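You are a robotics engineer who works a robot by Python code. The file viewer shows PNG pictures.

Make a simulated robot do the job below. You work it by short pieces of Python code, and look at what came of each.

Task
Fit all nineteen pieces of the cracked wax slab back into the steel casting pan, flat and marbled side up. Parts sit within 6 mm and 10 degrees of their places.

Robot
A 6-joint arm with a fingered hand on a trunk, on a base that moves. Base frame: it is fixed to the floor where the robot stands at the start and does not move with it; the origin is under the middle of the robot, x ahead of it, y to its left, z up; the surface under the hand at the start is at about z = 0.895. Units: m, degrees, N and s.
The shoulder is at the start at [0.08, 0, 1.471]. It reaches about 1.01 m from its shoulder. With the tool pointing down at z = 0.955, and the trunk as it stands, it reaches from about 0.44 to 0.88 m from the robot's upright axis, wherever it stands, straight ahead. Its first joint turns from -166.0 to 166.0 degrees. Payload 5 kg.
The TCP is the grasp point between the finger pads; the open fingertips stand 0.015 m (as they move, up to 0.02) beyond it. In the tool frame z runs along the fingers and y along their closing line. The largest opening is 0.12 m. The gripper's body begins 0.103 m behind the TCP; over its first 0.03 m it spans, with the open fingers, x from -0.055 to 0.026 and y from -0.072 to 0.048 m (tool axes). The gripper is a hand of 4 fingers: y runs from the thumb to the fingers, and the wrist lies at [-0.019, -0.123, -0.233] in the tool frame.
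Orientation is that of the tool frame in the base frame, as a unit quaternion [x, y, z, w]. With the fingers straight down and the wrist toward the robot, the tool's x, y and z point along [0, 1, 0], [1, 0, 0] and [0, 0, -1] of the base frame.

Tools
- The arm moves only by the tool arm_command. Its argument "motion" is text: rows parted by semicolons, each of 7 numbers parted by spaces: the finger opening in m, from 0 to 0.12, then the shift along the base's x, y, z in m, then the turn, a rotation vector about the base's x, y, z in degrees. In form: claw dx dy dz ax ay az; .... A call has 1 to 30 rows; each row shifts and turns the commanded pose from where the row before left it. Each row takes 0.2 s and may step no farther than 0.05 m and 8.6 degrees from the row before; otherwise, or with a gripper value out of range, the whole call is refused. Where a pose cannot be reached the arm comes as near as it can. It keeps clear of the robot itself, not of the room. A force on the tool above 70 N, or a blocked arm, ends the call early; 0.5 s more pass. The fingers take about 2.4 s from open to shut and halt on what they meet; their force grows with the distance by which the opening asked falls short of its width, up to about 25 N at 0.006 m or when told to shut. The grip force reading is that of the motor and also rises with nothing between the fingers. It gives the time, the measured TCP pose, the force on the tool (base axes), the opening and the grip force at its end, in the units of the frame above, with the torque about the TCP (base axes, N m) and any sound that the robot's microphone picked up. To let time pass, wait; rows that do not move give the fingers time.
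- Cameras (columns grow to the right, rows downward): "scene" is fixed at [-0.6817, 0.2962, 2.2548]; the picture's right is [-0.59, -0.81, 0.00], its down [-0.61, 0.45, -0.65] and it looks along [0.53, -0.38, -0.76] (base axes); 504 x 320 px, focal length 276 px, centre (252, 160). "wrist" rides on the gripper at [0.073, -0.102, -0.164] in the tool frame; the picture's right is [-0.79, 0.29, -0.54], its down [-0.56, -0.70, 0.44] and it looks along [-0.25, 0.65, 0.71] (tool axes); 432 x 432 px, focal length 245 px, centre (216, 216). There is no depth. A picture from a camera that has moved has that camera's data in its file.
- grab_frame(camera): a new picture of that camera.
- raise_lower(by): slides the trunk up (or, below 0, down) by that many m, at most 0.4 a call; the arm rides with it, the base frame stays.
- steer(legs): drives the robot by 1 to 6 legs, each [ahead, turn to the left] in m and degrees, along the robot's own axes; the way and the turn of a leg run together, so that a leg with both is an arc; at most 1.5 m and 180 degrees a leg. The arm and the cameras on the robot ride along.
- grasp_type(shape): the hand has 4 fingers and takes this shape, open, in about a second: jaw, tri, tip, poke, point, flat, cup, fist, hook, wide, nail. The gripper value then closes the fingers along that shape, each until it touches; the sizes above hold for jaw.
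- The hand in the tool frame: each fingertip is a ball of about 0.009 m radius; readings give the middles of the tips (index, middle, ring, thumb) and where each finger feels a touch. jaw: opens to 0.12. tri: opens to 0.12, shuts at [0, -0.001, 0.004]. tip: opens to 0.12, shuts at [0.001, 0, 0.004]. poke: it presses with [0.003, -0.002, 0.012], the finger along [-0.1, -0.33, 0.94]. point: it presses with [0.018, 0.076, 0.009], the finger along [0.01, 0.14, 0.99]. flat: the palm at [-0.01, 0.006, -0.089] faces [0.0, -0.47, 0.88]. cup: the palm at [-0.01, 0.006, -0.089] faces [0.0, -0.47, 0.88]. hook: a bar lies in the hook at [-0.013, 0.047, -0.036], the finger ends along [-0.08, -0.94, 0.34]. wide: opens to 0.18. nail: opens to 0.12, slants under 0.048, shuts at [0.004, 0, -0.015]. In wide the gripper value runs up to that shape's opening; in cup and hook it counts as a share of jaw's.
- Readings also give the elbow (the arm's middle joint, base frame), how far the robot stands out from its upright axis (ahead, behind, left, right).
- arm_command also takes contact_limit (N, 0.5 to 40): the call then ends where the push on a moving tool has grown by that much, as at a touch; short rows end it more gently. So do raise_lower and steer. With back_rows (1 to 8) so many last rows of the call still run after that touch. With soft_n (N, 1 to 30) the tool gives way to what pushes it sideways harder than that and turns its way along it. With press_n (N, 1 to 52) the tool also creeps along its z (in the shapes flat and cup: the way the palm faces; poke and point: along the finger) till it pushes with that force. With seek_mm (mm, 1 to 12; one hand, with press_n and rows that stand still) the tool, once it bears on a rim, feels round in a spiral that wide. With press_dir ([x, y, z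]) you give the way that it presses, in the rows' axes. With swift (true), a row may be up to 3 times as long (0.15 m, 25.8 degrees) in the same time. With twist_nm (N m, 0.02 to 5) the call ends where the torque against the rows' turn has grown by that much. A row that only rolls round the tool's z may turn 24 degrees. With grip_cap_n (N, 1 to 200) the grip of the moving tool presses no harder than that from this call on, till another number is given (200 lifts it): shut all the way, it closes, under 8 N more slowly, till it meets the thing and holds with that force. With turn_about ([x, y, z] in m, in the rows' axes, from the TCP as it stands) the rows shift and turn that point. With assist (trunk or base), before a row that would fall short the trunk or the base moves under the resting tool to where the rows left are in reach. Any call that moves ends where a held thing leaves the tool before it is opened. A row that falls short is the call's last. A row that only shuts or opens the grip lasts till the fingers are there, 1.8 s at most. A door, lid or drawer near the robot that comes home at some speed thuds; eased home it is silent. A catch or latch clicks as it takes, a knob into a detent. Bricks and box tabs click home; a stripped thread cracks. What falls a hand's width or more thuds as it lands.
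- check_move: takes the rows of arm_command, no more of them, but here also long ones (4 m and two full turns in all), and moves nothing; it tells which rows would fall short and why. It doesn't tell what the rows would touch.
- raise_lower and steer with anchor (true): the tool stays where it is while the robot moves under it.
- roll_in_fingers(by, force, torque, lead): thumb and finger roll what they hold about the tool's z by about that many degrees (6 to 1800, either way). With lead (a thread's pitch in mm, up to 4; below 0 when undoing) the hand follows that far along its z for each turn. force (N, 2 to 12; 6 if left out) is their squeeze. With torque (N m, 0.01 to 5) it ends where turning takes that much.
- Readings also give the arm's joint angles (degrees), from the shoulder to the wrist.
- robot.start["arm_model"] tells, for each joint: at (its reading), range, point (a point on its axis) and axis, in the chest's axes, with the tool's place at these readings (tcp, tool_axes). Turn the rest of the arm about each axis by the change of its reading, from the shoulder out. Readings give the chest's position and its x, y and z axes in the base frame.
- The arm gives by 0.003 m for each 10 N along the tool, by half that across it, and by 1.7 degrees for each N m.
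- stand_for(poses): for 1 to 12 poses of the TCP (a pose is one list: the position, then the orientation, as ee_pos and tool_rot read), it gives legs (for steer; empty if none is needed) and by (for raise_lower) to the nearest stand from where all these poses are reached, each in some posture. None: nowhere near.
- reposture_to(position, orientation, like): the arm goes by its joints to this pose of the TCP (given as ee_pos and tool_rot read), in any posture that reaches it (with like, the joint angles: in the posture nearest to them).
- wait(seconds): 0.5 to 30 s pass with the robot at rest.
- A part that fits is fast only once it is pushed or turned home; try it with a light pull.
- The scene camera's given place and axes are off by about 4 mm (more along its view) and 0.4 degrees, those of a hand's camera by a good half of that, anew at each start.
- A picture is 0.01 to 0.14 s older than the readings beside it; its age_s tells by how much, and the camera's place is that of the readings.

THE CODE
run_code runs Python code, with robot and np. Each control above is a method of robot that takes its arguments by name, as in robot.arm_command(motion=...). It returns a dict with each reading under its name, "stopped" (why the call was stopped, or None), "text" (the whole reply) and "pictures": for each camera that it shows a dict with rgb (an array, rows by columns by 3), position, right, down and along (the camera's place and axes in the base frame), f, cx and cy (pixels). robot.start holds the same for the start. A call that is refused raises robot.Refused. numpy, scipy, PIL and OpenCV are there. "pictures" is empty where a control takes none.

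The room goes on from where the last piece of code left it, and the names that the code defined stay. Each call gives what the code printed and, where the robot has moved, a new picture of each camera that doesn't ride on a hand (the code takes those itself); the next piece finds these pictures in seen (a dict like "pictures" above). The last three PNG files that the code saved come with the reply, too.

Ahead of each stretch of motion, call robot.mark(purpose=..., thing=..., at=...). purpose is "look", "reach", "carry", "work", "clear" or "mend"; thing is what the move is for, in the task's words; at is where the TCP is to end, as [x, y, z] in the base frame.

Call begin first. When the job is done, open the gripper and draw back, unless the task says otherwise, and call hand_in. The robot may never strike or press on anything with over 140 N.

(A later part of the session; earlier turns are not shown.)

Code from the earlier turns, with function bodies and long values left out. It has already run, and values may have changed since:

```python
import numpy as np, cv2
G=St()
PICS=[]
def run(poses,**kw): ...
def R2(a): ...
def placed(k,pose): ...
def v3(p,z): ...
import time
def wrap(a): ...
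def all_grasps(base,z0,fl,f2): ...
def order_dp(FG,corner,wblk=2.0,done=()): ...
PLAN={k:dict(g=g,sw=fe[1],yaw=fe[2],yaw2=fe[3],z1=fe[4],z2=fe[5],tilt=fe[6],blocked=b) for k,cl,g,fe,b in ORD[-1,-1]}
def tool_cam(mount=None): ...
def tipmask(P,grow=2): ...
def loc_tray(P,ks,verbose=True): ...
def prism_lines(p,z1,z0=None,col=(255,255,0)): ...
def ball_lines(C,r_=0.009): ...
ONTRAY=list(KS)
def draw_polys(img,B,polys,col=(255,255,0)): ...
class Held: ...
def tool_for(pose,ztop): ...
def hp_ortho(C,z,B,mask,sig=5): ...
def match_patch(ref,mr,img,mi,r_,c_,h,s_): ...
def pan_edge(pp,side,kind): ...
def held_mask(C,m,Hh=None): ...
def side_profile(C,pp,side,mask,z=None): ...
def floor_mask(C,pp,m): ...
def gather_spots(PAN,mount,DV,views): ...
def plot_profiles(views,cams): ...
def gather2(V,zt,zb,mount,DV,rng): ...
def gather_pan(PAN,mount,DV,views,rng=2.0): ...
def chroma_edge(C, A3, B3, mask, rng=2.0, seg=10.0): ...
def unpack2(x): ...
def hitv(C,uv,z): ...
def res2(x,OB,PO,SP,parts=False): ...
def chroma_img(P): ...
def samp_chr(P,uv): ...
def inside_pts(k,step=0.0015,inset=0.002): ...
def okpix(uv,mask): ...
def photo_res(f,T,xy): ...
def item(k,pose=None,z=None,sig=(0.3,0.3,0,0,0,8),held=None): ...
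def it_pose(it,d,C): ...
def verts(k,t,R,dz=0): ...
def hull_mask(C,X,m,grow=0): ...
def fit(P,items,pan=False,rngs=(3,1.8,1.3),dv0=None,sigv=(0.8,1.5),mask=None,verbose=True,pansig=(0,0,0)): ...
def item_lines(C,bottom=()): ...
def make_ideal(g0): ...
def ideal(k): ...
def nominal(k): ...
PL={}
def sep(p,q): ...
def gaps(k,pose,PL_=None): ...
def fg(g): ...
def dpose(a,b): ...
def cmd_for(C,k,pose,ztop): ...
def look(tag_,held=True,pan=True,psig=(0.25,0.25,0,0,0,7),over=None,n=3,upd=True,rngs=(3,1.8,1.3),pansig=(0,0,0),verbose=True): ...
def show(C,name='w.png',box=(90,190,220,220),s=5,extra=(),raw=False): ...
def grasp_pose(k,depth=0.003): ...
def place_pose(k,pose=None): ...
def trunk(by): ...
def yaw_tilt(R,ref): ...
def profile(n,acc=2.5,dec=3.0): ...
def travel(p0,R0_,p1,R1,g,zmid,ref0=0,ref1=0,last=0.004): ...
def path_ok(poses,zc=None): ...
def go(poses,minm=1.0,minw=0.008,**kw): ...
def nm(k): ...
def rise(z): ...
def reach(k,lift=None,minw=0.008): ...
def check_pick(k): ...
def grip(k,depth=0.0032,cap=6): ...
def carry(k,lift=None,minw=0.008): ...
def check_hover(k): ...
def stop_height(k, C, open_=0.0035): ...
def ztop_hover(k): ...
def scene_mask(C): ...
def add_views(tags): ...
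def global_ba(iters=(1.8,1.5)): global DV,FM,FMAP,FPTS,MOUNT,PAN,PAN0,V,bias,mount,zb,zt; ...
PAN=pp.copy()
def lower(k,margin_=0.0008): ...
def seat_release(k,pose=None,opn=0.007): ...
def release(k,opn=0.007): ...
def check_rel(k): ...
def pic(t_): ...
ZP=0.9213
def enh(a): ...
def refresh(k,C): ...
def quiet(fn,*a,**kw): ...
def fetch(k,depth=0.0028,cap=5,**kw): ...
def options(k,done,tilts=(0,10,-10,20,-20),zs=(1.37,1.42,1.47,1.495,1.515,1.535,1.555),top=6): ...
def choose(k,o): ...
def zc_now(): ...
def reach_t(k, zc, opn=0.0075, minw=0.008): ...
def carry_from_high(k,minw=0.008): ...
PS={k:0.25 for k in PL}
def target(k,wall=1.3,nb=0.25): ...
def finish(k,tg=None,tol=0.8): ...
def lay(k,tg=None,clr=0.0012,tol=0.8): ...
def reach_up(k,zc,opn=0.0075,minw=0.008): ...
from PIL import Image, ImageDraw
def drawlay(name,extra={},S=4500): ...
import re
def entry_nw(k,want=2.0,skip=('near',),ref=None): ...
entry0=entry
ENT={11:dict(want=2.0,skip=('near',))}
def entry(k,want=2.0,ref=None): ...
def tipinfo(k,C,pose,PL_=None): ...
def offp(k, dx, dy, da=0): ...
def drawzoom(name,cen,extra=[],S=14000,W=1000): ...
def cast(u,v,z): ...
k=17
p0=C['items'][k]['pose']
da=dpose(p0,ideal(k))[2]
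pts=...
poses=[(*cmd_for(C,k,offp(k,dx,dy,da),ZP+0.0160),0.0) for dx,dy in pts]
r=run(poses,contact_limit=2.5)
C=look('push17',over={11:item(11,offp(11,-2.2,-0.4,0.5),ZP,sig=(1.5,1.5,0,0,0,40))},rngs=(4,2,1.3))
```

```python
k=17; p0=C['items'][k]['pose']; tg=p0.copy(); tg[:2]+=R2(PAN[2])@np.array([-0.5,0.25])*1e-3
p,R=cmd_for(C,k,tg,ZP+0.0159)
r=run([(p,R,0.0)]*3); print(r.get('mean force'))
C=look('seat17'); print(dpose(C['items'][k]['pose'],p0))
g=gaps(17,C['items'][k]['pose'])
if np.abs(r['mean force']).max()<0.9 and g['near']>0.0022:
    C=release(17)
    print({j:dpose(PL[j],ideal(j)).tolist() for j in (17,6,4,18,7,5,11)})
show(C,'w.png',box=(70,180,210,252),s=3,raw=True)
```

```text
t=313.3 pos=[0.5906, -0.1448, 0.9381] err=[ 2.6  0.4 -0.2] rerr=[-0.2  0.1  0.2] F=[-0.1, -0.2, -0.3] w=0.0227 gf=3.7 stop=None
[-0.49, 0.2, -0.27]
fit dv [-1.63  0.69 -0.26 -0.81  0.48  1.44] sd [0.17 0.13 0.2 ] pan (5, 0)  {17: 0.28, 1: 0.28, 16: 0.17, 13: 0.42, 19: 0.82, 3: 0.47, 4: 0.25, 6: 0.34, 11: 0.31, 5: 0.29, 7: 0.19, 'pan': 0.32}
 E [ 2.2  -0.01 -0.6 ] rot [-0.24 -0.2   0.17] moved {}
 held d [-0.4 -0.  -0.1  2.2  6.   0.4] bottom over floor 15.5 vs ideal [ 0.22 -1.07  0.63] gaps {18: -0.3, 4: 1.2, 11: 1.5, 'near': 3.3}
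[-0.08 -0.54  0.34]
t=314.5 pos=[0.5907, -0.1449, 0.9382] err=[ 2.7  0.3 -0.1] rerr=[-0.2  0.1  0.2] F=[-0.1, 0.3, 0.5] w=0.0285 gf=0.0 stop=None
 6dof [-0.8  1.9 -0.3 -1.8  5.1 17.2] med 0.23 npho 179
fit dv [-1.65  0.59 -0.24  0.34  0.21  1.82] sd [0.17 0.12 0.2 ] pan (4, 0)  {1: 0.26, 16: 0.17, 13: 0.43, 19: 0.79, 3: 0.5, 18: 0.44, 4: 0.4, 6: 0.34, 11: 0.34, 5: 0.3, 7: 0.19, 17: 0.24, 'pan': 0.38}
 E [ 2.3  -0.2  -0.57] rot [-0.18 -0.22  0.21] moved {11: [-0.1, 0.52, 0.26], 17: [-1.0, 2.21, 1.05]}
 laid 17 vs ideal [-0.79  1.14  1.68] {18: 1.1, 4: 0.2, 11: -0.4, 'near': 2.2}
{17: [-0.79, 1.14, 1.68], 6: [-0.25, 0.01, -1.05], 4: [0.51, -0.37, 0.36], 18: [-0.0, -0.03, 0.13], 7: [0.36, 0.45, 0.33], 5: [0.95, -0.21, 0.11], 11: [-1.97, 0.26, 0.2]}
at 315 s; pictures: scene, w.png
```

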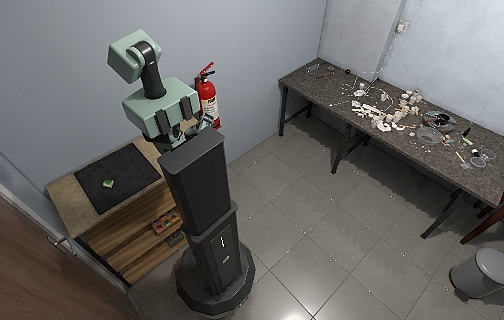

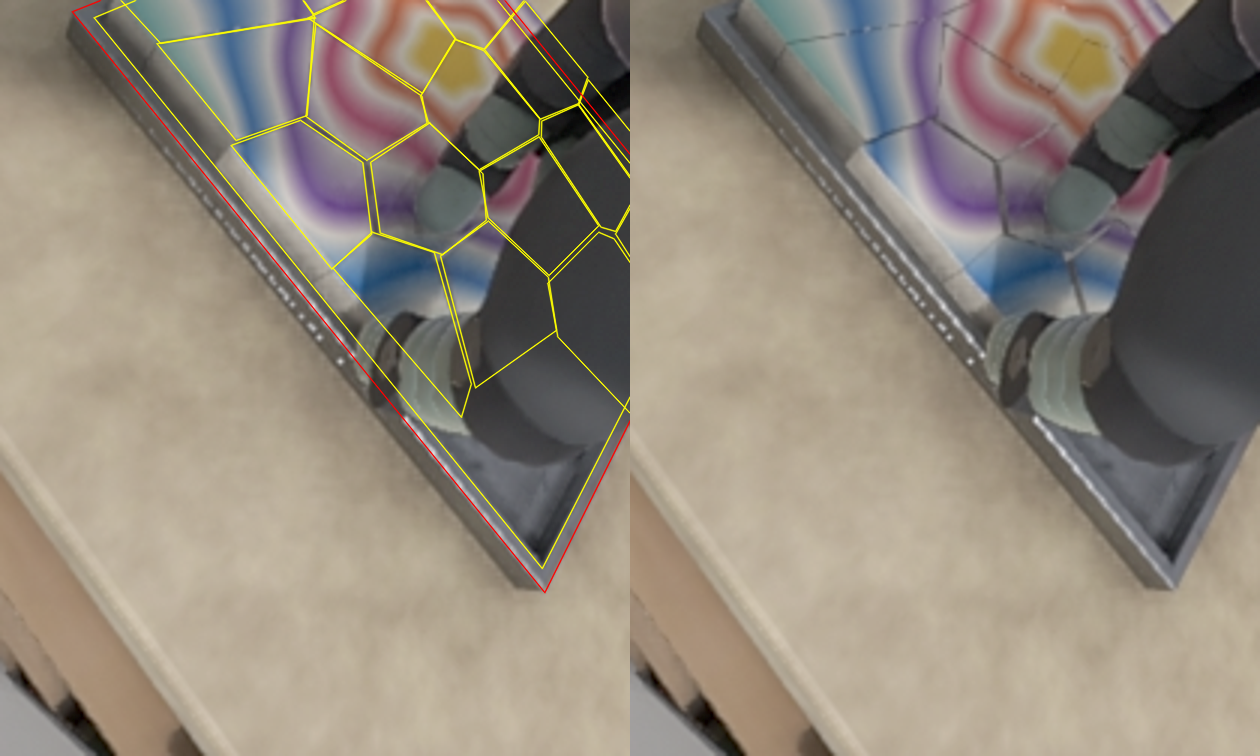

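```python
tags=[p.get('tag') for p in PICS]
for k in [1,16,13,19,15,10,3,9,14,2,8,18,4,6,11,5,7,17]:
    ir=[i for i,t in enumerate(tags) if t=='rel%db'%k]
    if not ir: continue
    ir=ir[-1]; j=ir-1
    while j>=0 and not (PICS[j].get('C') and k in PICS[j]['C']['items'] and PICS[j]['C']['items'][k]['tool']): j-=1
    A_=PICS[j]['C']; B_=PICS[ir]['C']; a=A_['items'][k]; b=B_['items'][k]
    d=np.r_[(b['pose']-a['pose'])[:2],0]*1e3; dt=A_['Rt'].T@d
    com=A_['Rt'].T@(a['t']-A_['ee'])*1e3
    print(k,tags[j],'h %.1f'%((a['t'][2]-ZP)*1e3),'slide tool x,y',dt[:2].round(1),'rot %.1f'%wrap(np.degrees(b['pose'][2]-a['pose'][2])),'com',com[:2].round(1),'yaw',int(PLAN[k]['yaw2']),'tilt',PLAN[k]['tilt'],'gaps before',fg({j_:v for j_,v in gaps(k,a['pose'],{q:A_['items'][q]['pose'] for q in A_['items'] if q!=k}).items()}))
O12=options(12,list(PL),top=8)
print(fg(gaps(12,ideal(12))))
e=entry0(12); print(dpose(e,ideal(12)),fg(gaps(12,e)))
```

```text
16 seat16 h 2.9 slide tool x,y [-0.6  0.4] rot -0.2 com [-0.1 -0.9] yaw 95 tilt 0 gaps before {1: -0.1, 'left': 0.3}
13 seat13 h 1.9 slide tool x,y [-0.3  0.4] rot 0.5 com [-0.2 -1.4] yaw 7 tilt 0 gaps before {1: -0.5, 16: -0.2, 'far': 0.3}
19 seat19 h 14.0 slide tool x,y [-0.4  0.7] rot 0.9 com [-2.4 -3.8] yaw -75 tilt 0 gaps before {1: 0.6, 16: -0.4, 13: 0.1}
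15 seat15 h 1.3 slide tool x,y [-0.4 -0.1] rot -0.1 com [0.2 0.7] yaw 9 tilt 0 gaps before {13: -0.3, 'far': 0.3}
10 seat10 h 1.6 slide tool x,y [ 0.1 -0.7] rot -0.5 com [-0.3  1. ] yaw 4 tilt 0 gaps before {15: 0.4, 'far': 0.8}
3 seat3 h 14.5 slide tool x,y [ 1.5 -1.3] rot 0.0 com [-3.1 -1.6] yaw 99 tilt 0 gaps before {13: 0.2, 19: 0.6, 15: 0.1}
9 seat9 h 15.5 slide tool x,y [ 0.4 -0.7] rot -0.2 com [ 1.1 -0.1] yaw 93 tilt -10 gaps before {15: -0.2, 10: -1.5, 3: -0.6}
14 seat14 h 16.1 slide tool x,y [2.2 0.6] rot 0.6 com [-2.8 -3.9] yaw 100 tilt -15 gaps before {10: 0.6, 9: 0.4, 'far': 1.2, 'right': 2.8}
2 seat2 h 16.7 slide tool x,y [-1.4 -0.2] rot 0.2 com [-0.9 -0.8] yaw -91 tilt -12 gaps before {15: 6.7, 3: -0.9, 9: -0.9, 14: 6.9}
8 seat8 h 15.9 slide tool x,y [ 0.1 -1.4] rot 1.2 com [ 2.  -0.5] yaw 7 tilt 0 gaps before {9: 0.6, 14: -2.7, 2: 1.5, 'right': 2.4}
18 seat18 h 0.5 slide tool x,y [-0.3  0. ] rot -0.5 com [1.4 0.5] yaw -94 tilt 0 gaps before {2: -0.4, 8: -0.5}
4 seat4 h 15.2 slide tool x,y [1.  1.1] rot -1.1 com [-0.1 -0.9] yaw 92 tilt 0 gaps before {3: -0.8, 2: -1.6, 18: -0.1}
6 seat6 h 15.1 slide tool x,y [ 2.  -3.3] rot -1.0 com [-0.4  0.5] yaw 30 tilt 0 gaps before {16: 3.1, 19: -0.2, 3: -0.3, 4: 0.3}
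11 in11 h 1.0 slide tool x,y [-0.5  0.7] rot 0.8 com [-0.2 -1.3] yaw -88 tilt 0 gaps before {4: 0.2, 6: 2.1, 'near': 1.6}
5 seat5 h 3.0 slide tool x,y [ 1.  -0.3] rot -0.4 com [ 1.2 -0.3] yaw -88 tilt 0 gaps before {16: 1.2, 19: -0.5, 6: 2.2, 'near': 2.1, 'left': -0.3}
7 seat7 h 16.1 slide tool x,y [ 1.4 -2.7] rot -1.1 com [-1.3 -2.6] yaw -97 tilt 0 gaps before {16: 2.5, 19: -0.4, 6: -0.4, 11: 3.2, 5: 0.8, 'near': 2.3}
17 seat17 h 15.5 slide tool x,y [2.4 0.2] rot 1.0 com [-7.9 -5.2] yaw 27 tilt 0 gaps before {18: -0.3, 4: 1.2, 11: 1.5, 'near': 3.3}
12 0 c1.8 (2, 4) an2 off0 mg14 55->10 t0 [3, 16, 29, 36, 39, 38, 36] [7, 18, 25, 28, 31, 34, 33] idx/thumb over [[8], []] wall 192 nb 100
12 1 c2.0 (2, 4) an5 off0 mg13 58->13 t0 [4, 16, 30, 37, 39, 37, 36] [8, 18, 24, 27, 30, 33, 32] idx/thumb over [[8], []] wall 192 nb 100
12 2 c2.3 (0, 3) an8 off0 mg19 135->90 t0 [-6, 0, 5, 8, 12, 12, 6] [-9, -8, -1, 3, 3, -9, -9] idx/thumb over [[18], []] wall 110 nb 100
12 3 c2.7 (0, 3) an11 off0 mg20 133->88 t0 [-5, 0, 5, 9, 12, 13, 9] [-9, -8, 0, 3, 6, -9, -9] idx/thumb over [[18], []] wall 113 nb 100
12 4 c3.0 (0, 3) an8 off0 mg19 -44->-89 t0 [0, 5, 11, 14, 16, 19, 22] [5, 14, 20, 23, 26, 29, 31] idx/thumb over [[], [18]] wall 209 nb 100
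12 5 c3.4 (0, 3) an11 off0 mg20 -46->-91 t0 [0, 4, 10, 13, 16, 18, 21] [6, 13, 19, 22, 25, 28, 30] idx/thumb over [[], [18]] wall 210 nb 100
12 6 c5.6 (2, 4) an15 off1 mg9 -113->-159 t20 [-9, -9, -4, 0, 3, -9, -9] [-9, -6, 0, 2, 4, 7, 10] idx/thumb over [[], [8]] wall 167 nb 100
12 7 c5.6 (2, 4) an15 off1 mg9 -113->-159 t10 [-9, -9, -6, -1, 2, -9, -9] [-9, -9, -4, -1, 1, 4, 7] idx/thumb over [[], [8]] wall 140 nb 100
{8: -1.7, 18: 0.4, 17: 1.2, 'near': 3.5, 'right': 3.8}
[-2.24 -2.48 -0.13] {8: 1.0, 18: 3.1, 17: 2.3, 'near': 1.0, 'right': 1.7}
at 315 s; pictures: none, as the robot has not moved
```

```python
choose(12,O12[4]); ENT[12]=dict(want=2.4,skip=('near','right'))
C=quiet(reach,12,rise(ZP+0.025))
show(C,'w.png',box=(70,180,210,252),s=3,raw=True)
o=C['items'][12]; print(o['d'].round(2),o['med'],o['npho'])
```

```text
t=318.7 F=[0.2, -0.3, -0.3] w=0.0466 gf=0.0 stop=None
  fit  [0.62 0.63 0.52] pan (0, 0)   med max 0.59
 E [1.81 0.06 0.28] rot [-0.21 -0.26 -0.14] moved {}
 target True 0.59 611 [ 0.09  0.46  0.    0.    0.   -5.64]
[ 0.09  0.46  0.    0.    0.   -5.64] 0.59 611
at 319 s; pictures: scene, w.png
```

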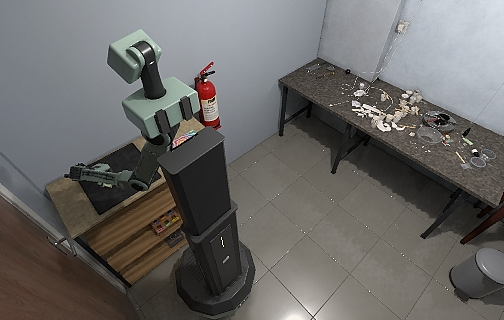

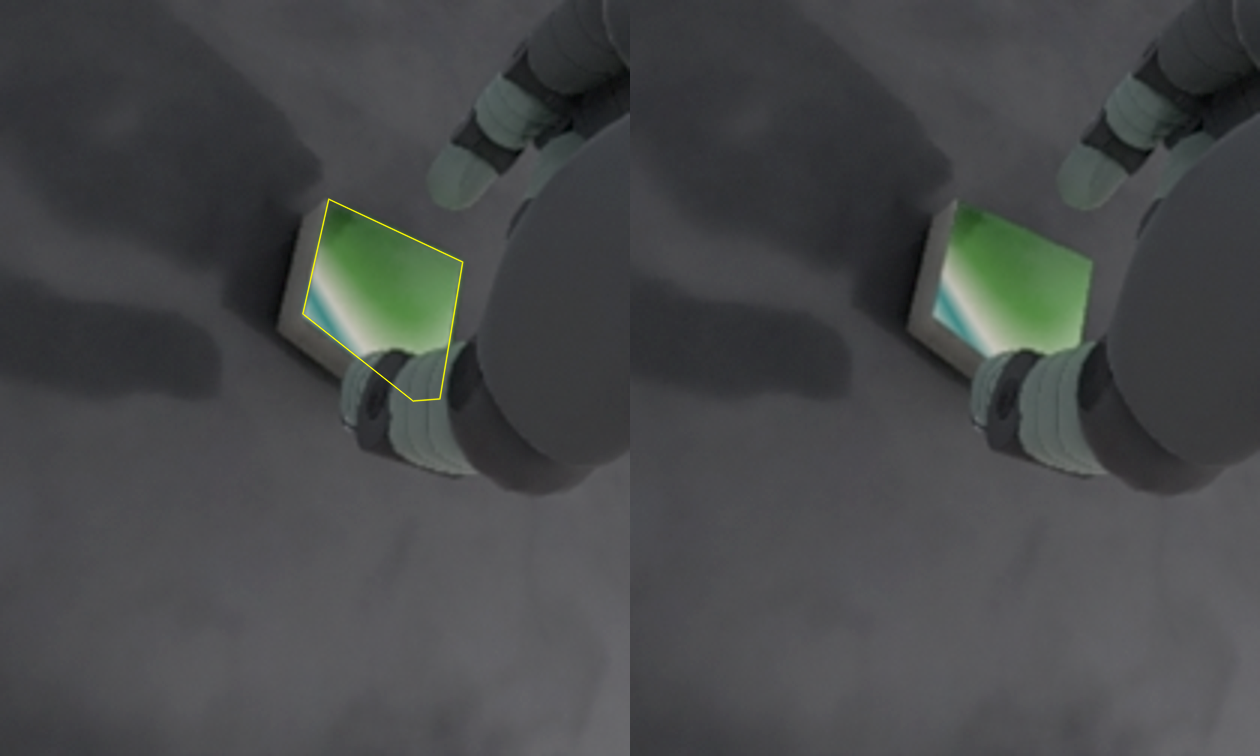

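```python
C=grip(12,0.0028,4.5)
o=C['items'][12]
print(carry(12,dry=True))
show(C,'w.png',box=(70,180,210,252),s=3,raw=True)
```

```text
t=320.9 pos=[0.6297, 0.4255, 0.9201] err=[ 1.3  0.5 -0.3] rerr=[-0.  -0.3  0.2] F=[0.5, 0.4, 0.4] w=0.0358 gf=4.5 stop=None
 touch [[0.0001, 0.0221, 0.0045], None, None, [-0.0012, -0.0209, 0.004]]
fit dv [ 0.15  0.23 -0.17 -0.04 -0.03 -0.01] sd [0.7  0.7  0.68] pan (0, 0)  {12: 0.53}
 grip: moved [ 0.06 -0.25  0.    0.3   0.2  23.33] E [1.38 0.62 0.61] depth 2.5 w 35.8/42.4 npho 457
 entry [-3.38 -3.1   0.29] {8: 2.3, 18: 4.0, 17: 2.4, 'near': -0.4, 'right': 1.1}
([25, 24, 22, 20, 18, 17, 16, 16, 16, 17, 18, 19, 21, 22, 24, 25, 27, 28, 30, 31, 32, 32, 32], array([ 34.,  16.,   0.,  81., -34., -81.,  67.]))
at 321 s; pictures: scene, w.png
```

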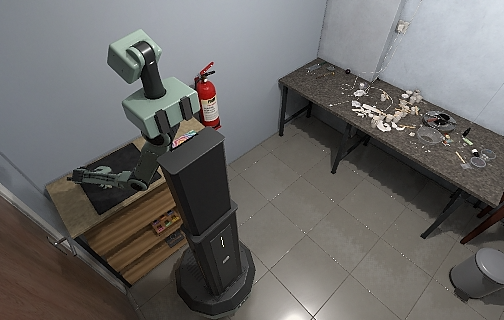

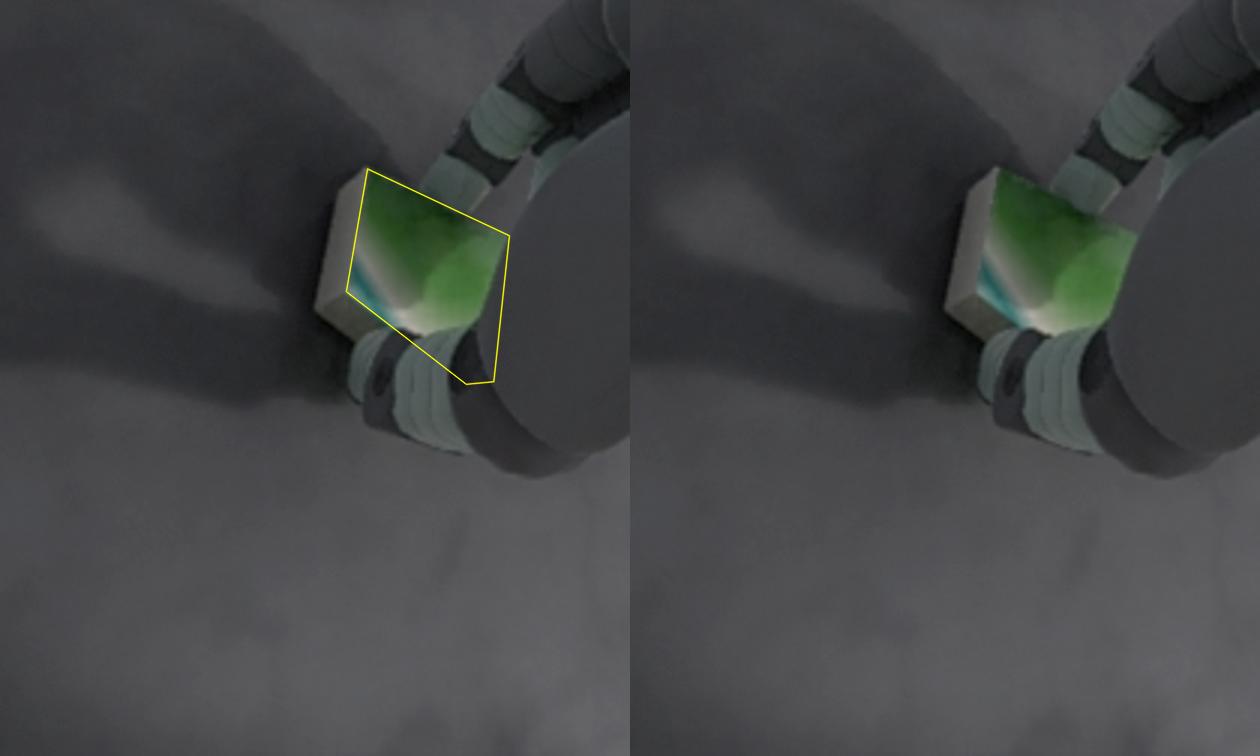

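```python
C=carry(12)
show(C,'w.png',box=(70,180,210,252),s=3,raw=True)
tipinfo(12,C,G.en); tipinfo(12,C,ideal(12)); print(fg(gaps(12,ideal(12))))
print({j:dpose(PL[j],ideal(j)).tolist() for j in (17,18,8,14,2,4,11)})
```

```text
entry [-3.38 -3.1   0.29] {8: 2.3, 18: 4.0, 17: 2.4, 'near': -0.4, 'right': 1.1}
t=325.8 pos=[0.6087, -0.2082, 0.9477] err=[ 1.5  0.9 -0.3] rerr=[ 0.1 -0.1 -0.3] F=[0.9, 0.0, -0.4] w=0.0348 gf=4.1 stop=None
fit dv [ 0.97 -0.68 -0.49  0.34 -0.15 -1.75] sd [0.13 0.13 0.23] pan (0, 0)  {12: 0.85, 15: 0.32, 10: 0.22, 3: 0.44, 9: 0.24, 14: 0.24, 2: 0.41, 8: 0.69, 18: 0.47, 4: 0.27, 6: 0.37, 11: 0.44, 17: 0.73}
 E [0.95 0.49 0.27] rot [-0.   -0.06 -0.21] moved {8: [0.45, -0.31, -0.01], 18: [0.15, 0.31, 0.66], 4: [-0.44, 0.18, 0.04]}
 held d [-0.3 -0.3  0.1  0.6  9.3 10.4] bottom over floor 24.6 vs ideal [-4.09 -2.89 -0.5 ] gaps {8: 3.2, 18: 3.7, 17: 2.0, 'near': -1.0, 'right': 1.4}
 entry [-3.12 -2.67  0.27] {8: 2.3, 18: 3.6, 17: 2.4, 'near': -0.1, 'right': 1.5} off [-0.97 -0.22 -0.77] stop at 13.8
index 0 centre over underside 16.1 rim -5.7 {}
index 0.0035 centre over underside 16.1 rim -9.2 {}
thumb 0 centre over underside 18.0 rim 30.2 {18: -3.8}
thumb 0.0035 centre over underside 18.0 rim 30.7 {18: -7.3, 17: 14.9}
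index 0 centre over underside 16.1 rim -3.5 {}
index 0.0035 centre over underside 16.1 rim -7.0 {}
thumb 0 centre over underside 18.0 rim 33.8 {18: -6.8}
thumb 0.0035 centre over underside 18.0 rim 34.3 {18: -10.3}
{8: -1.4, 18: 0.5, 17: 1.4, 'near': 3.5, 'right': 3.8}
{17: [-1.02, 1.18, 1.28], 18: [0.15, 0.28, 0.79], 8: [-1.12, -1.44, 0.71], 14: [-0.46, -1.23, -0.42], 2: [0.24, 0.29, 0.4], 4: [0.07, -0.19, 0.39], 11: [-1.87, 0.39, 0.44]}
at 326 s; pictures: scene, w.png
```

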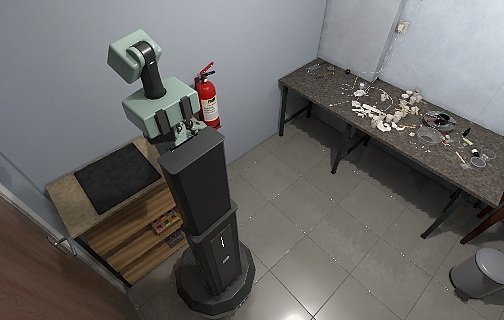

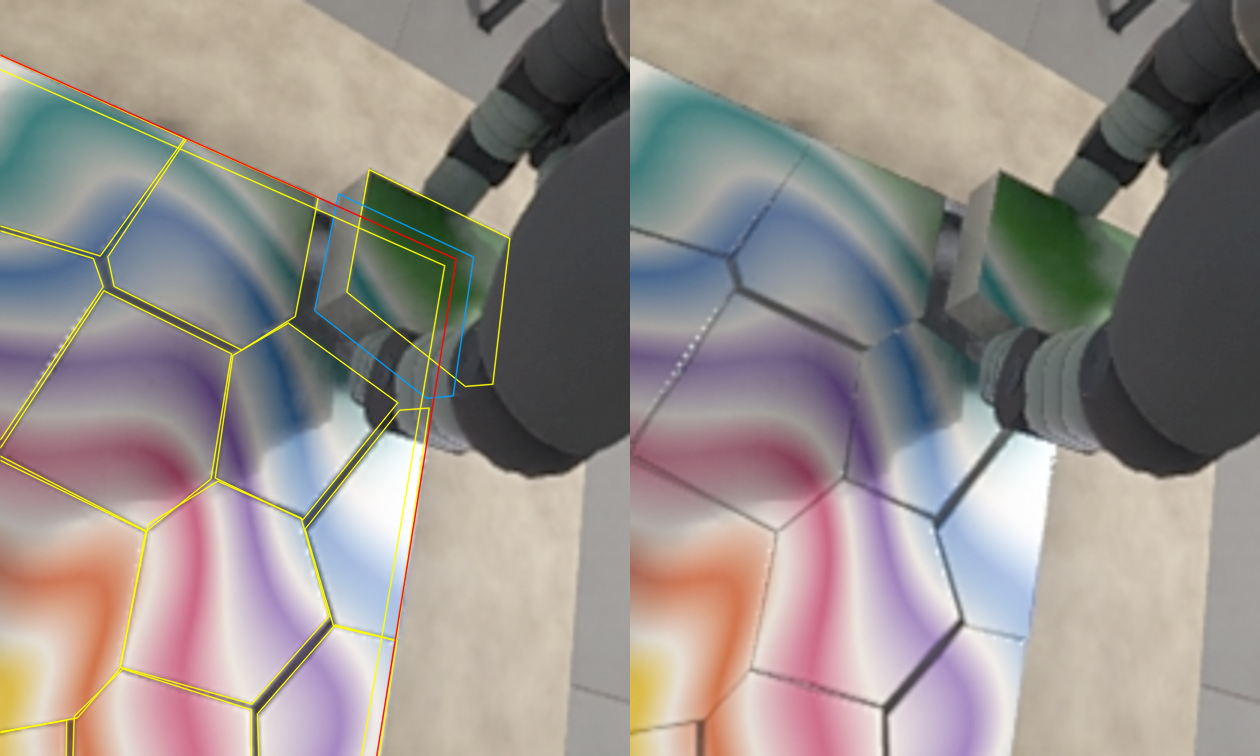

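```python
G.en=offp(12,-4.0,-2.2,0.2); print(fg(gaps(12,G.en)))
C=lower(12,0.0005)
show(C,'w.png',box=(70,180,210,252),s=3,raw=True)
print(fg(gaps(8,PL[8])),fg(gaps(14,PL[14])))
```

```text
{8: 2.8, 18: 3.8, 17: 2.2, 'near': -0.5, 'right': 1.5}
t=327.2 pos=[0.6086, -0.2076, 0.9382] err=[1.1 1.4 0.5] rerr=[-0.  -0.1  0. ] F=[-0.3, 0.1, -0.3] w=0.0348 gf=4.3 stop=None
fit dv [-0.27 -1.52 -0.58 -0.5  -0.51 -1.36] sd [0.12 0.12 0.22] pan (0, 0)  {12: 0.86, 15: 0.3, 10: 0.22, 3: 0.57, 9: 0.24, 14: 0.25, 2: 0.45, 8: 0.64, 18: 0.53, 4: 0.27, 6: 0.35, 11: 0.44, 17: 0.73}
 E [1.08 0.65 0.48] rot [ 0.07 -0.05 -0.08] moved {}
 held d [-0.2 -0.3  0.1  0.8 11.8  8.1] bottom over floor 14.5 vs ideal [-3.5  -2.71  0.46] gaps {8: 3.0, 18: 3.6, 17: 2.5, 'near': -0.5, 'right': 1.4}
 wanted height 14.3 off [0.12 0.06 0.26]
{9: 2.3, 14: 0.4, 2: 2.0, 18: 0.4, 'right': 2.1} {10: 0.9, 9: 0.8, 2: 7.7, 8: 0.4, 'far': 0.7, 'right': 2.5}
at 327 s; pictures: scene, w.png
```

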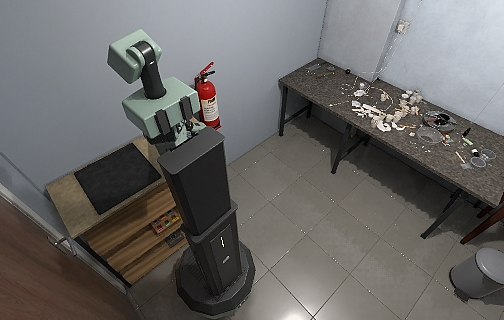

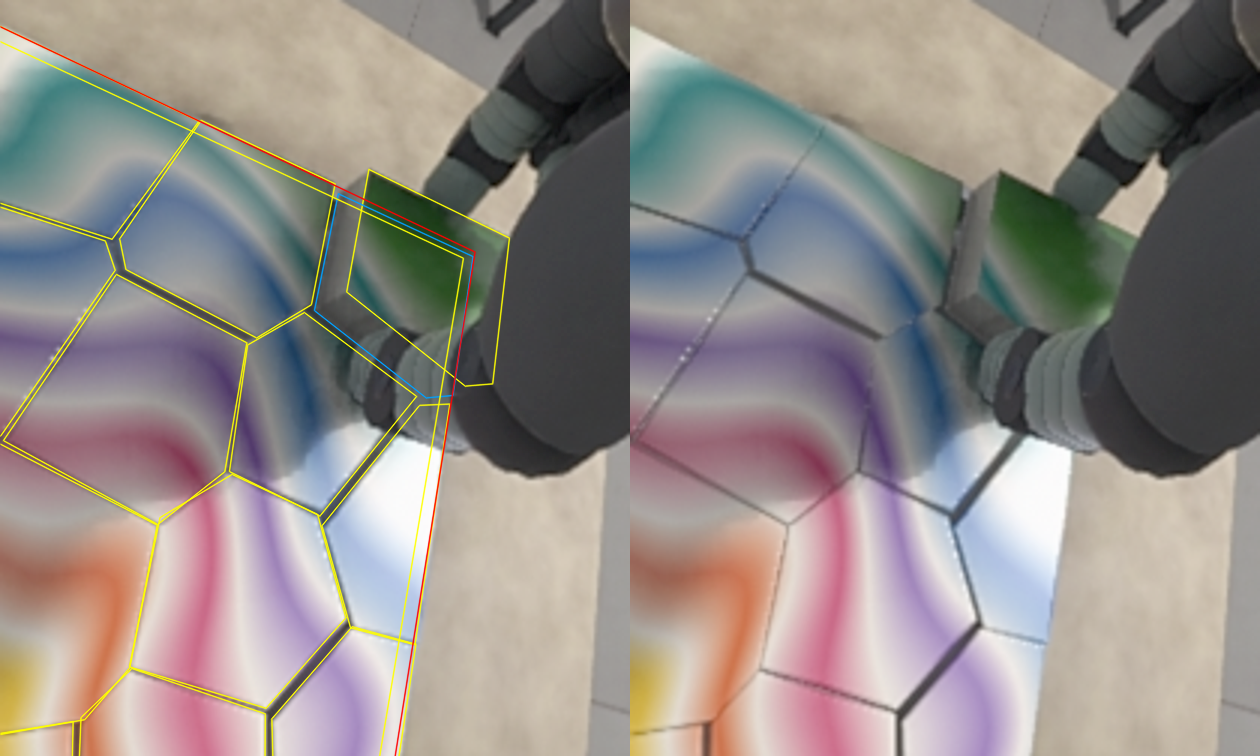

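```python
k=12; p0=C['items'][k]['pose']; da=dpose(p0,ideal(k))[2]
pts=[(-3.2,-1.9),(-2.3,-1.5),(-1.5,-1.2),(-0.8,-1.0),(-0.3,-1.0),(-0.1,-1.0),(-0.4,-1.0),(-0.9,-1.0),(-0.9,-1.0),(-0.9,-1.0)]
poses=[(*cmd_for(C,k,offp(k,dx,dy,da),ZP+0.0142),0.0) for dx,dy in pts]
r=run(poses,contact_limit=2.5); print(r.get('mean force'))
if r['stopped']: G.p=np.array(r['ee_pos'])-G.E
PS.update({8:1.0,14:0.8})
C=look('push12',rngs=(4,2,1.3))
print({j:dpose(PL[j],ideal(j)).tolist() for j in (17,18,8,14,2,10)})
show(C,'w.png',box=(130,200,120,120),s=5,raw=True)
```

```text
t=329.4 pos=[0.6117, -0.2062, 0.9372] err=[ 1.5  1.3 -0.3] rerr=[-0.  -0.1  0. ] F=[0.3, 0.6, 0.2] w=0.0348 gf=4.5 stop=None
[0.32, 0.1, -0.28]
fit dv [ 0.73  1.09  0.17 -0.02 -0.17  0.31] sd [0.15 0.12 0.25] pan (0, 0)  {12: 0.83, 15: 0.32, 10: 0.22, 3: 0.55, 9: 0.27, 14: 0.26, 2: 0.42, 8: 0.61, 18: 0.66, 4: 0.27, 6: 0.38, 11: 0.45, 17: 0.67}
 E [1.38 0.12 0.46] rot [-0.06 -0.12 -0.08] moved {8: [0.39, 0.03, -0.3]}
 held d [-0.3 -0.3  0.1  0.8  6.1 12.1] bottom over floor 14.2 vs ideal [-0.6  -1.72  0.23] gaps {8: 0.3, 18: 2.1, 17: 3.0, 'near': 2.6, 'right': 2.1}
{17: [-1.23, 1.28, 0.6], 18: [-0.02, 0.27, 1.35], 8: [-0.47, -1.54, 0.46], 14: [-0.3, -1.04, -0.16], 2: [0.21, 0.23, 0.16], 10: [-0.54, -0.23, -0.04]}
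at 329 s; pictures: scene, w.png
```

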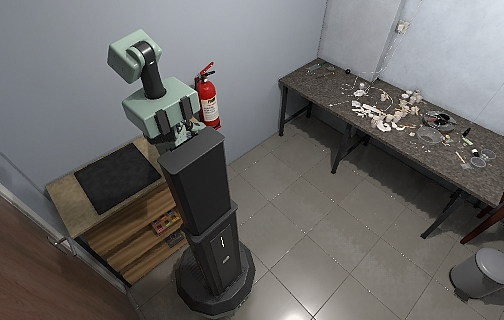

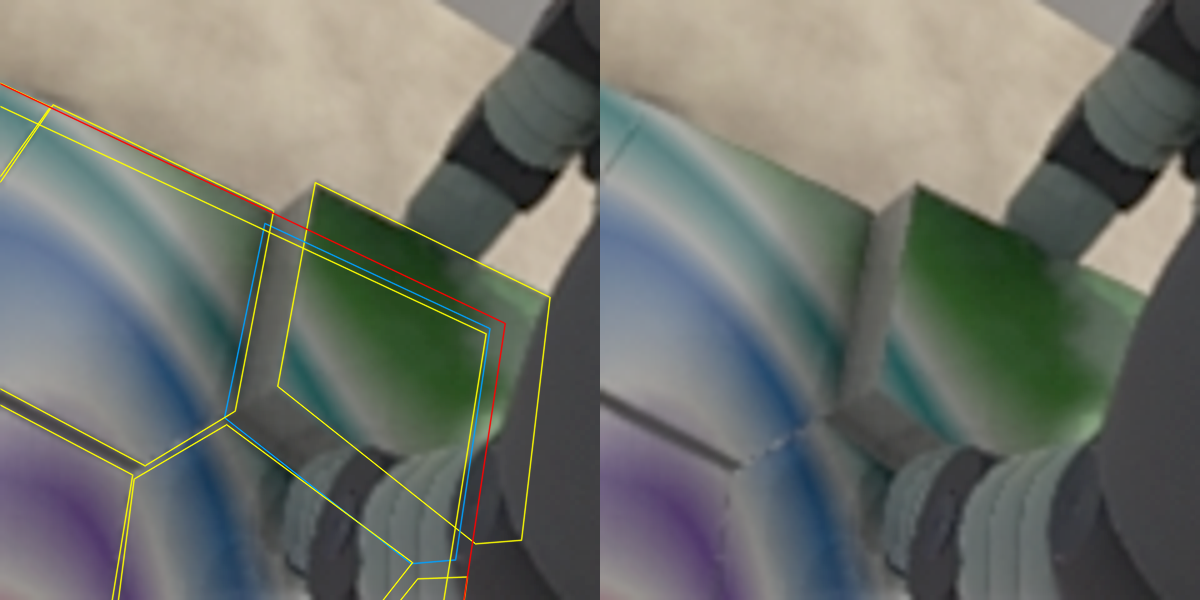

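```python
C=release(12)
print({j:dpose(PL[j],ideal(j)).tolist() for j in (12,17,18,8,14)})
show(C,'w.png',box=(70,180,210,252),s=3,raw=True)
```

```text
t=330.5 pos=[0.6117, -0.2063, 0.9372] err=[ 1.5  1.2 -0.3] rerr=[-0.  -0.1  0. ] F=[0.2, 0.5, 0.0] w=0.0415 gf=0.1 stop=None
 6dof [  0.4  -0.2  -1.1 -12.9 -62.5   5.2] med 1.37 npho 610
fit dv [ 0.77  1.09  0.34 -0.2   0.06  0.54] sd [0.12 0.12 0.21] pan (0, 0)  {15: 0.35, 10: 0.21, 3: 0.55, 9: 0.25, 14: 0.25, 2: 0.41, 8: 0.58, 18: 0.68, 4: 0.27, 6: 0.37, 11: 0.44, 17: 0.72, 12: 1.46}
 E [1.39 0.06 0.58] rot [-0.09 -0.1  -0.07] moved {12: [0.36, 0.24, -1.24]}
 laid 12 vs ideal [-0.24 -1.48 -1.01] {8: -0.5, 18: 1.3, 17: 3.0, 'near': 2.8, 'right': 2.0}
{12: [-0.24, -1.48, -1.01], 17: [-1.31, 1.32, 0.36], 18: [-0.0, 0.31, 1.53], 8: [-0.63, -1.44, 0.48], 14: [-0.22, -1.13, -0.12]}
at 330 s; pictures: scene, w.png
```

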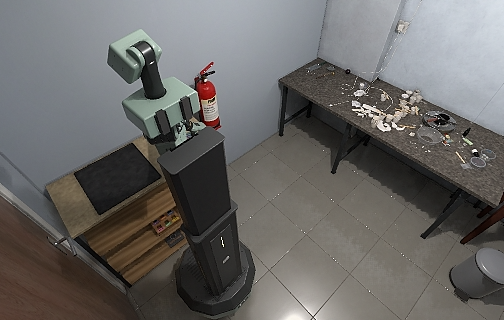

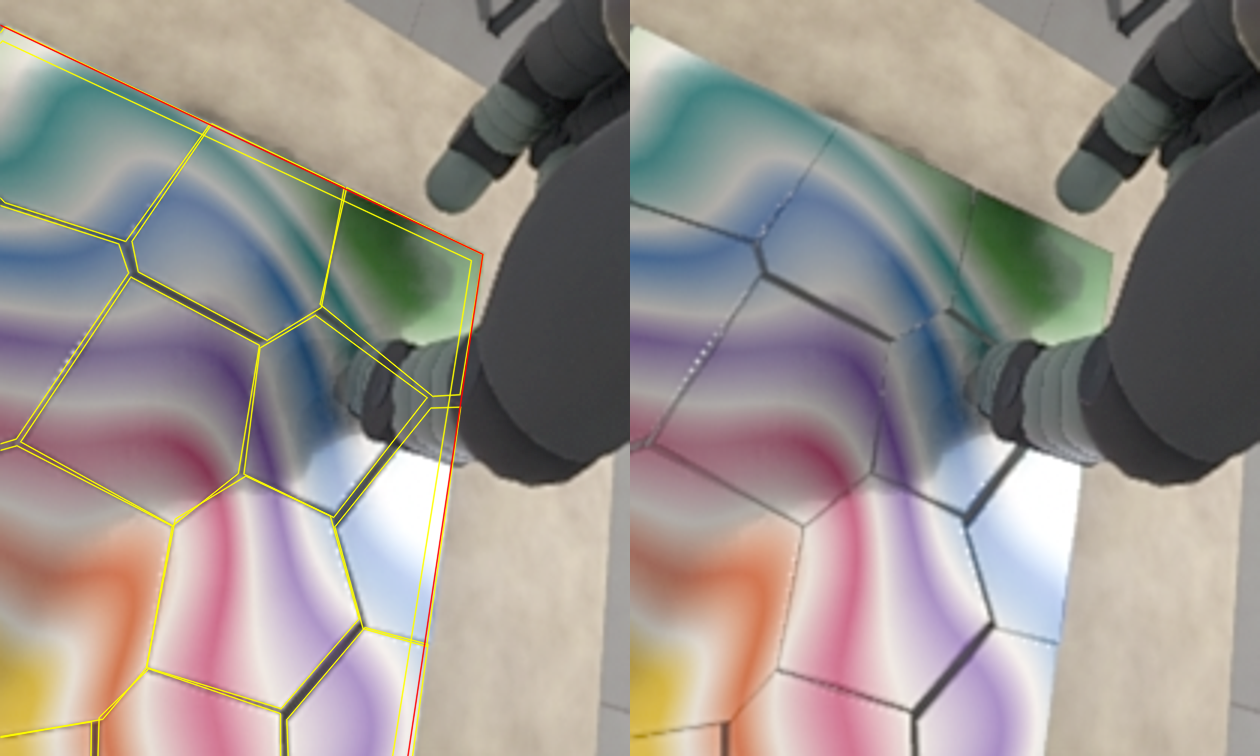

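```python
print(ONTRAY,len(PL))
for k in sorted(PL):
    d=dpose(PL[k],nominal(k)); v=np.linalg.norm(placed(k,PL[k])-placed(k,nominal(k)),axis=1).max()*1e3
    print(k,d,'dist %.1f'%np.hypot(*d[:2]),'max corner %.1f'%v)
for ln in ['lib','lib2','lib3','lib4','lib5','lib6','lib7','lib8','lib9','lib10']:
    for n in ('nominal','make_ideal','ideal'):
        for m in re.finditer(r'^def %s\(.*?(?=^\S)'%n,globals()[ln]+'\nX',re.S|re.M): print(ln,m.group(0))
print(G.p,G.g,G.last['joints'] if 'joints' in G.last else list(G.last))
```

```text
[] 19
1 [ 0.44  0.16 -0.98] dist 0.5 max corner 0.9
2 [1.47 2.7  0.03] dist 3.1 max corner 3.1
3 [0.62 2.08 1.14] dist 2.2 max corner 2.7
4 [1.87 2.06 0.36] dist 2.8 max corner 2.9
5 [3.33 0.37 0.11] dist 3.4 max corner 3.4
6 [ 1.67  1.44 -0.91] dist 2.2 max corner 2.6
7 [3.05 1.68 0.32] dist 3.5 max corner 3.6
8 [0.53 1.8  0.38] dist 1.9 max corner 2.1
9 [1.18 2.34 0.28] dist 2.6 max corner 2.7
10 [-0.69  2.17 -0.03] dist 2.3 max corner 2.3
11 [0.69 2.34 0.89] dist 2.4 max corner 2.7
12 [ 2.03  2.01 -1.03] dist 2.9 max corner 3.4
13 [0.54 1.25 0.29] dist 1.4 max corner 1.5
14 [-0.19  1.99 -0.1 ] dist 2.0 max corner 2.0
15 [ 0.33  1.96 -0.03] dist 2.0 max corner 2.0
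16 [2.11 0.51 0.44] dist 2.2 max corner 2.3
17 [1.31 3.96 0.36] dist 4.2 max corner 4.3
18 [1.94 3.19 1.58] dist 3.7 max corner 4.4
19 [1.39 1.18 0.58] dist 1.8 max corner 2.1
[ 0.61021951 -0.20749051  0.93746425] 0.0418 ['stopped', 'text', 'time_s', 'ee_pos', 'tool_rot', 'force', 'mean force', 'torque', 'gripper_width', 'grip_force', 'shape', 'fingertips', 'joint angles', 'elbow', "joints allow a turn about the tool's z of", 'trunk travel left (down, up)', 'robot x, y, heading', 'stands out', 'chest position', 'chest axes', 'pictures']
at 330 s; pictures: none, as the robot has not moved
```

```python
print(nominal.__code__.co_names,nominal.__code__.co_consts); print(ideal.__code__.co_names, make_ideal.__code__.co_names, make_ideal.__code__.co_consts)
Rp=R2(PAN[2])
def ext(f):
    q=np.vstack([(placed(k,f(k))-PAN[:2])@Rp for k in PL])*1e3
    return q.min(0).round(1),q.max(0).round(1)
print('nominal',ext(nominal),'ideal',ext(ideal),'now',ext(lambda k:PL[k]),'pan',(PAN[3:5]*500).round(1))
NOM={k:nominal(k) for k in PL}
gs=[v*1e3 for k in PL for j,v in gaps(k,NOM[k],NOM).items() if not isinstance(j,str) and v<0.003]; print('joint gaps in nominal',np.percentile(gs,[10,50,90]).round(2))
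gw=[v*1e3 for k in PL for j,v in gaps(k,NOM[k],NOM).items() if isinstance(j,str)]; print('wall gaps in nominal',np.percentile(gw,[10,50,90]).round(2))
# other layouts: tight slab centred in the pan, and halfway
qi=np.vstack([(placed(k,ideal(k))-PAN[:2])@Rp for k in PL]); sh=-(np.percentile(qi,97,axis=0)+np.percentile(qi,3,axis=0))/2
cen={k:ideal(k)+np.r_[Rp@sh,0] for k in PL}
print('shift',sh*1e3,'worst vs centred tight slab',max((round(float(np.hypot(*dpose(PL[k],cen[k])[:2])),1),k) for k in PL))
```

```text
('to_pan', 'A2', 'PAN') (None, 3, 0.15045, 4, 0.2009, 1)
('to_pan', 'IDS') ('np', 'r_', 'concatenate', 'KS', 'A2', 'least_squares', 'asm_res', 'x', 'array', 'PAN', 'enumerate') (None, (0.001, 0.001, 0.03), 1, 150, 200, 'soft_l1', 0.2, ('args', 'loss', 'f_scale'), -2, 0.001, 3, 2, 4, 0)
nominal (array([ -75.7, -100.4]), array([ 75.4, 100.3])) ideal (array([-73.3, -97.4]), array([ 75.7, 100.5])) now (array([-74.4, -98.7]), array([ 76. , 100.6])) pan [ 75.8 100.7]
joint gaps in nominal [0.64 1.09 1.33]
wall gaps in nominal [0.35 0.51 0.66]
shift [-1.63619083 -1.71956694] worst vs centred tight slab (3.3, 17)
at 330 s; pictures: none, as the robot has not moved
```

```python
end=np.array([0.555,-0.05,1.035]); p0=G.p.copy(); poses=[]
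n=9
for i in range(1,n+1):
    u=i/n; s_=0.5-0.5*np.cos(np.pi*max(0,(u-0.12)/0.88)); zf=np.sin(np.pi/2*u**1.15)
    poses.append((v3(p0+(end-p0)*s_,p0[2]+(end[2]-p0[2])*zf),G.R,float(G.g+(0.085-G.g)*max(0,(u-0.12)/0.88))))
print([(np.round(p-p0,3).tolist()) for p,R,g in poses[:3]], path_ok(poses))
robot.mark(purpose='clear',thing='wax slab in the steel casting pan',at=end.round(3).tolist())
r=go(poses)
time.sleep(0.8)
C=look('final',held=False,rngs=(4,2,1.3))
show(C,'w.png',box=(10,130,240,220),s=3,raw=True)
```

```text
[[0.0, 0.0, 0.012], [-0.002, 0.005, 0.027], [-0.008, 0.022, 0.042]] (8.1, 0.23)
t=332.7 pos=[0.5552, -0.0498, 1.0356] err=[0.2 0.2 0.6] rerr=[-0.  -0.1  0. ] F=[0.0, -0.1, 0.1] w=0.0852 gf=0.1 stop=None
fit dv [ 0.32 -1.    0.71 -1.75 -0.69  0.92] sd [0.19 0.2  0.3 ] pan (0, 0)  {1: 0.11, 16: 0.18, 13: 0.18, 19: 0.42, 15: 0.13, 10: 0.31, 3: 0.63, 9: 0.25, 14: 0.25, 2: 0.26, 8: 0.4, 18: 0.35, 4: 0.19, 6: 0.28, 11: 0.25, 5: 0.22, 7: 0.23, 17: 0.19, 12: 0.42}
 E [1.16 0.49 0.13] rot [-0.13 -0.14 -0.09] moved {5: [-0.03, 0.31, -0.07]}
at 333 s; pictures: scene, w.png
```

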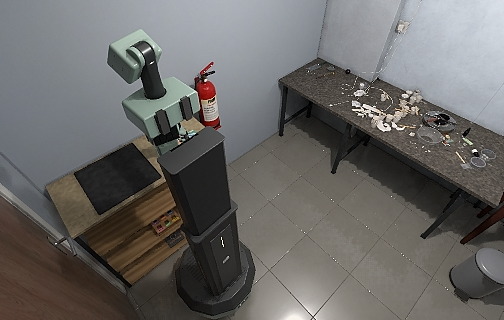

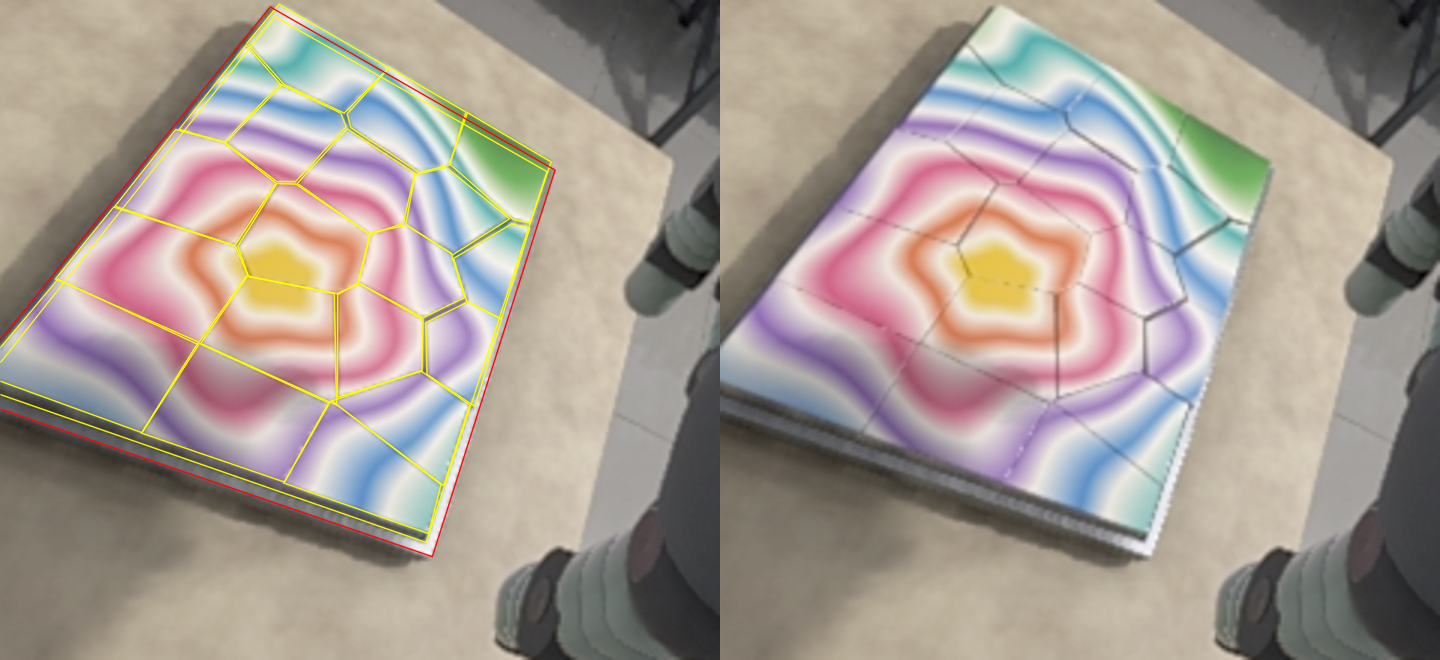

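```python
P=PICS[-1]
for k in sorted(PL):
    its=[item(j,PL[j],ZP,sig=((1.0,1.0,1.0,30,30,30) if j==k else (0.2,0.2,0,0,0,5))) for j in PL]
    C2=fit(P,its,pan=True,rngs=(2,1.3),verbose=False); o=C2['items'][k]; d=dpose(PL[k],nominal(k))
    print(k,'dz %.1f'%o['d'][2],'tilt %.1f deg'%np.degrees(np.hypot(*o['d'][3:5])*1e-3),'med',o['med'],'off %.1f mm %.1f deg'%(np.hypot(*d[:2]),d[2]))
Image.fromarray(robot.grab_frame(camera='wrist')['pictures']['wrist']['rgb']).resize((1080,1080),Image.LANCZOS).save('w.png')
Image.fromarray(np.hstack([robot.start['pictures']['scene']['rgb'],robot.grab_frame(camera='scene')['pictures']['scene']['rgb']])).resize((1512,480),Image.LANCZOS).save('s.png')
```

```text
1 dz -0.4 tilt 0.4 deg med 0.11 off 0.5 mm -0.9 deg
2 dz 0.0 tilt 0.4 deg med 0.26 off 3.1 mm 0.1 deg
3 dz 0.1 tilt 1.3 deg med 0.6 off 2.1 mm 1.1 deg
4 dz 0.0 tilt 0.2 deg med 0.19 off 2.9 mm 0.4 deg
5 dz 0.5 tilt 1.3 deg med 0.19 off 3.4 mm 0.0 deg
6 dz 0.1 tilt 0.4 deg med 0.28 off 2.1 mm -0.9 deg
7 dz 0.3 tilt 0.8 deg med 0.24 off 3.3 mm 0.3 deg
8 dz -0.1 tilt 0.3 deg med 0.41 off 2.0 mm 0.4 deg
9 dz -0.0 tilt 0.0 deg med 0.25 off 2.6 mm 0.3 deg
10 dz -0.0 tilt 0.1 deg med 0.31 off 2.3 mm -0.0 deg
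11 dz -0.0 tilt 0.1 deg med 0.24 off 2.5 mm 0.9 deg
12 dz -0.1 tilt 0.7 deg med 0.37 off 2.9 mm -0.9 deg
13 dz -0.0 tilt 0.3 deg med 0.18 off 1.2 mm 0.2 deg
14 dz -0.2 tilt 0.8 deg med 0.27 off 2.0 mm -0.2 deg
15 dz -0.0 tilt 0.1 deg med 0.14 off 1.9 mm -0.0 deg
16 dz -0.1 tilt 0.2 deg med 0.17 off 2.2 mm 0.4 deg
17 dz 0.1 tilt 0.1 deg med 0.16 off 4.1 mm 0.4 deg
18 dz 0.1 tilt 0.3 deg med 0.3 off 3.8 mm 1.7 deg
19 dz 0.1 tilt 1.1 deg med 0.4 off 1.8 mm 0.6 deg
at 333 s; pictures: w.png, s.png
```

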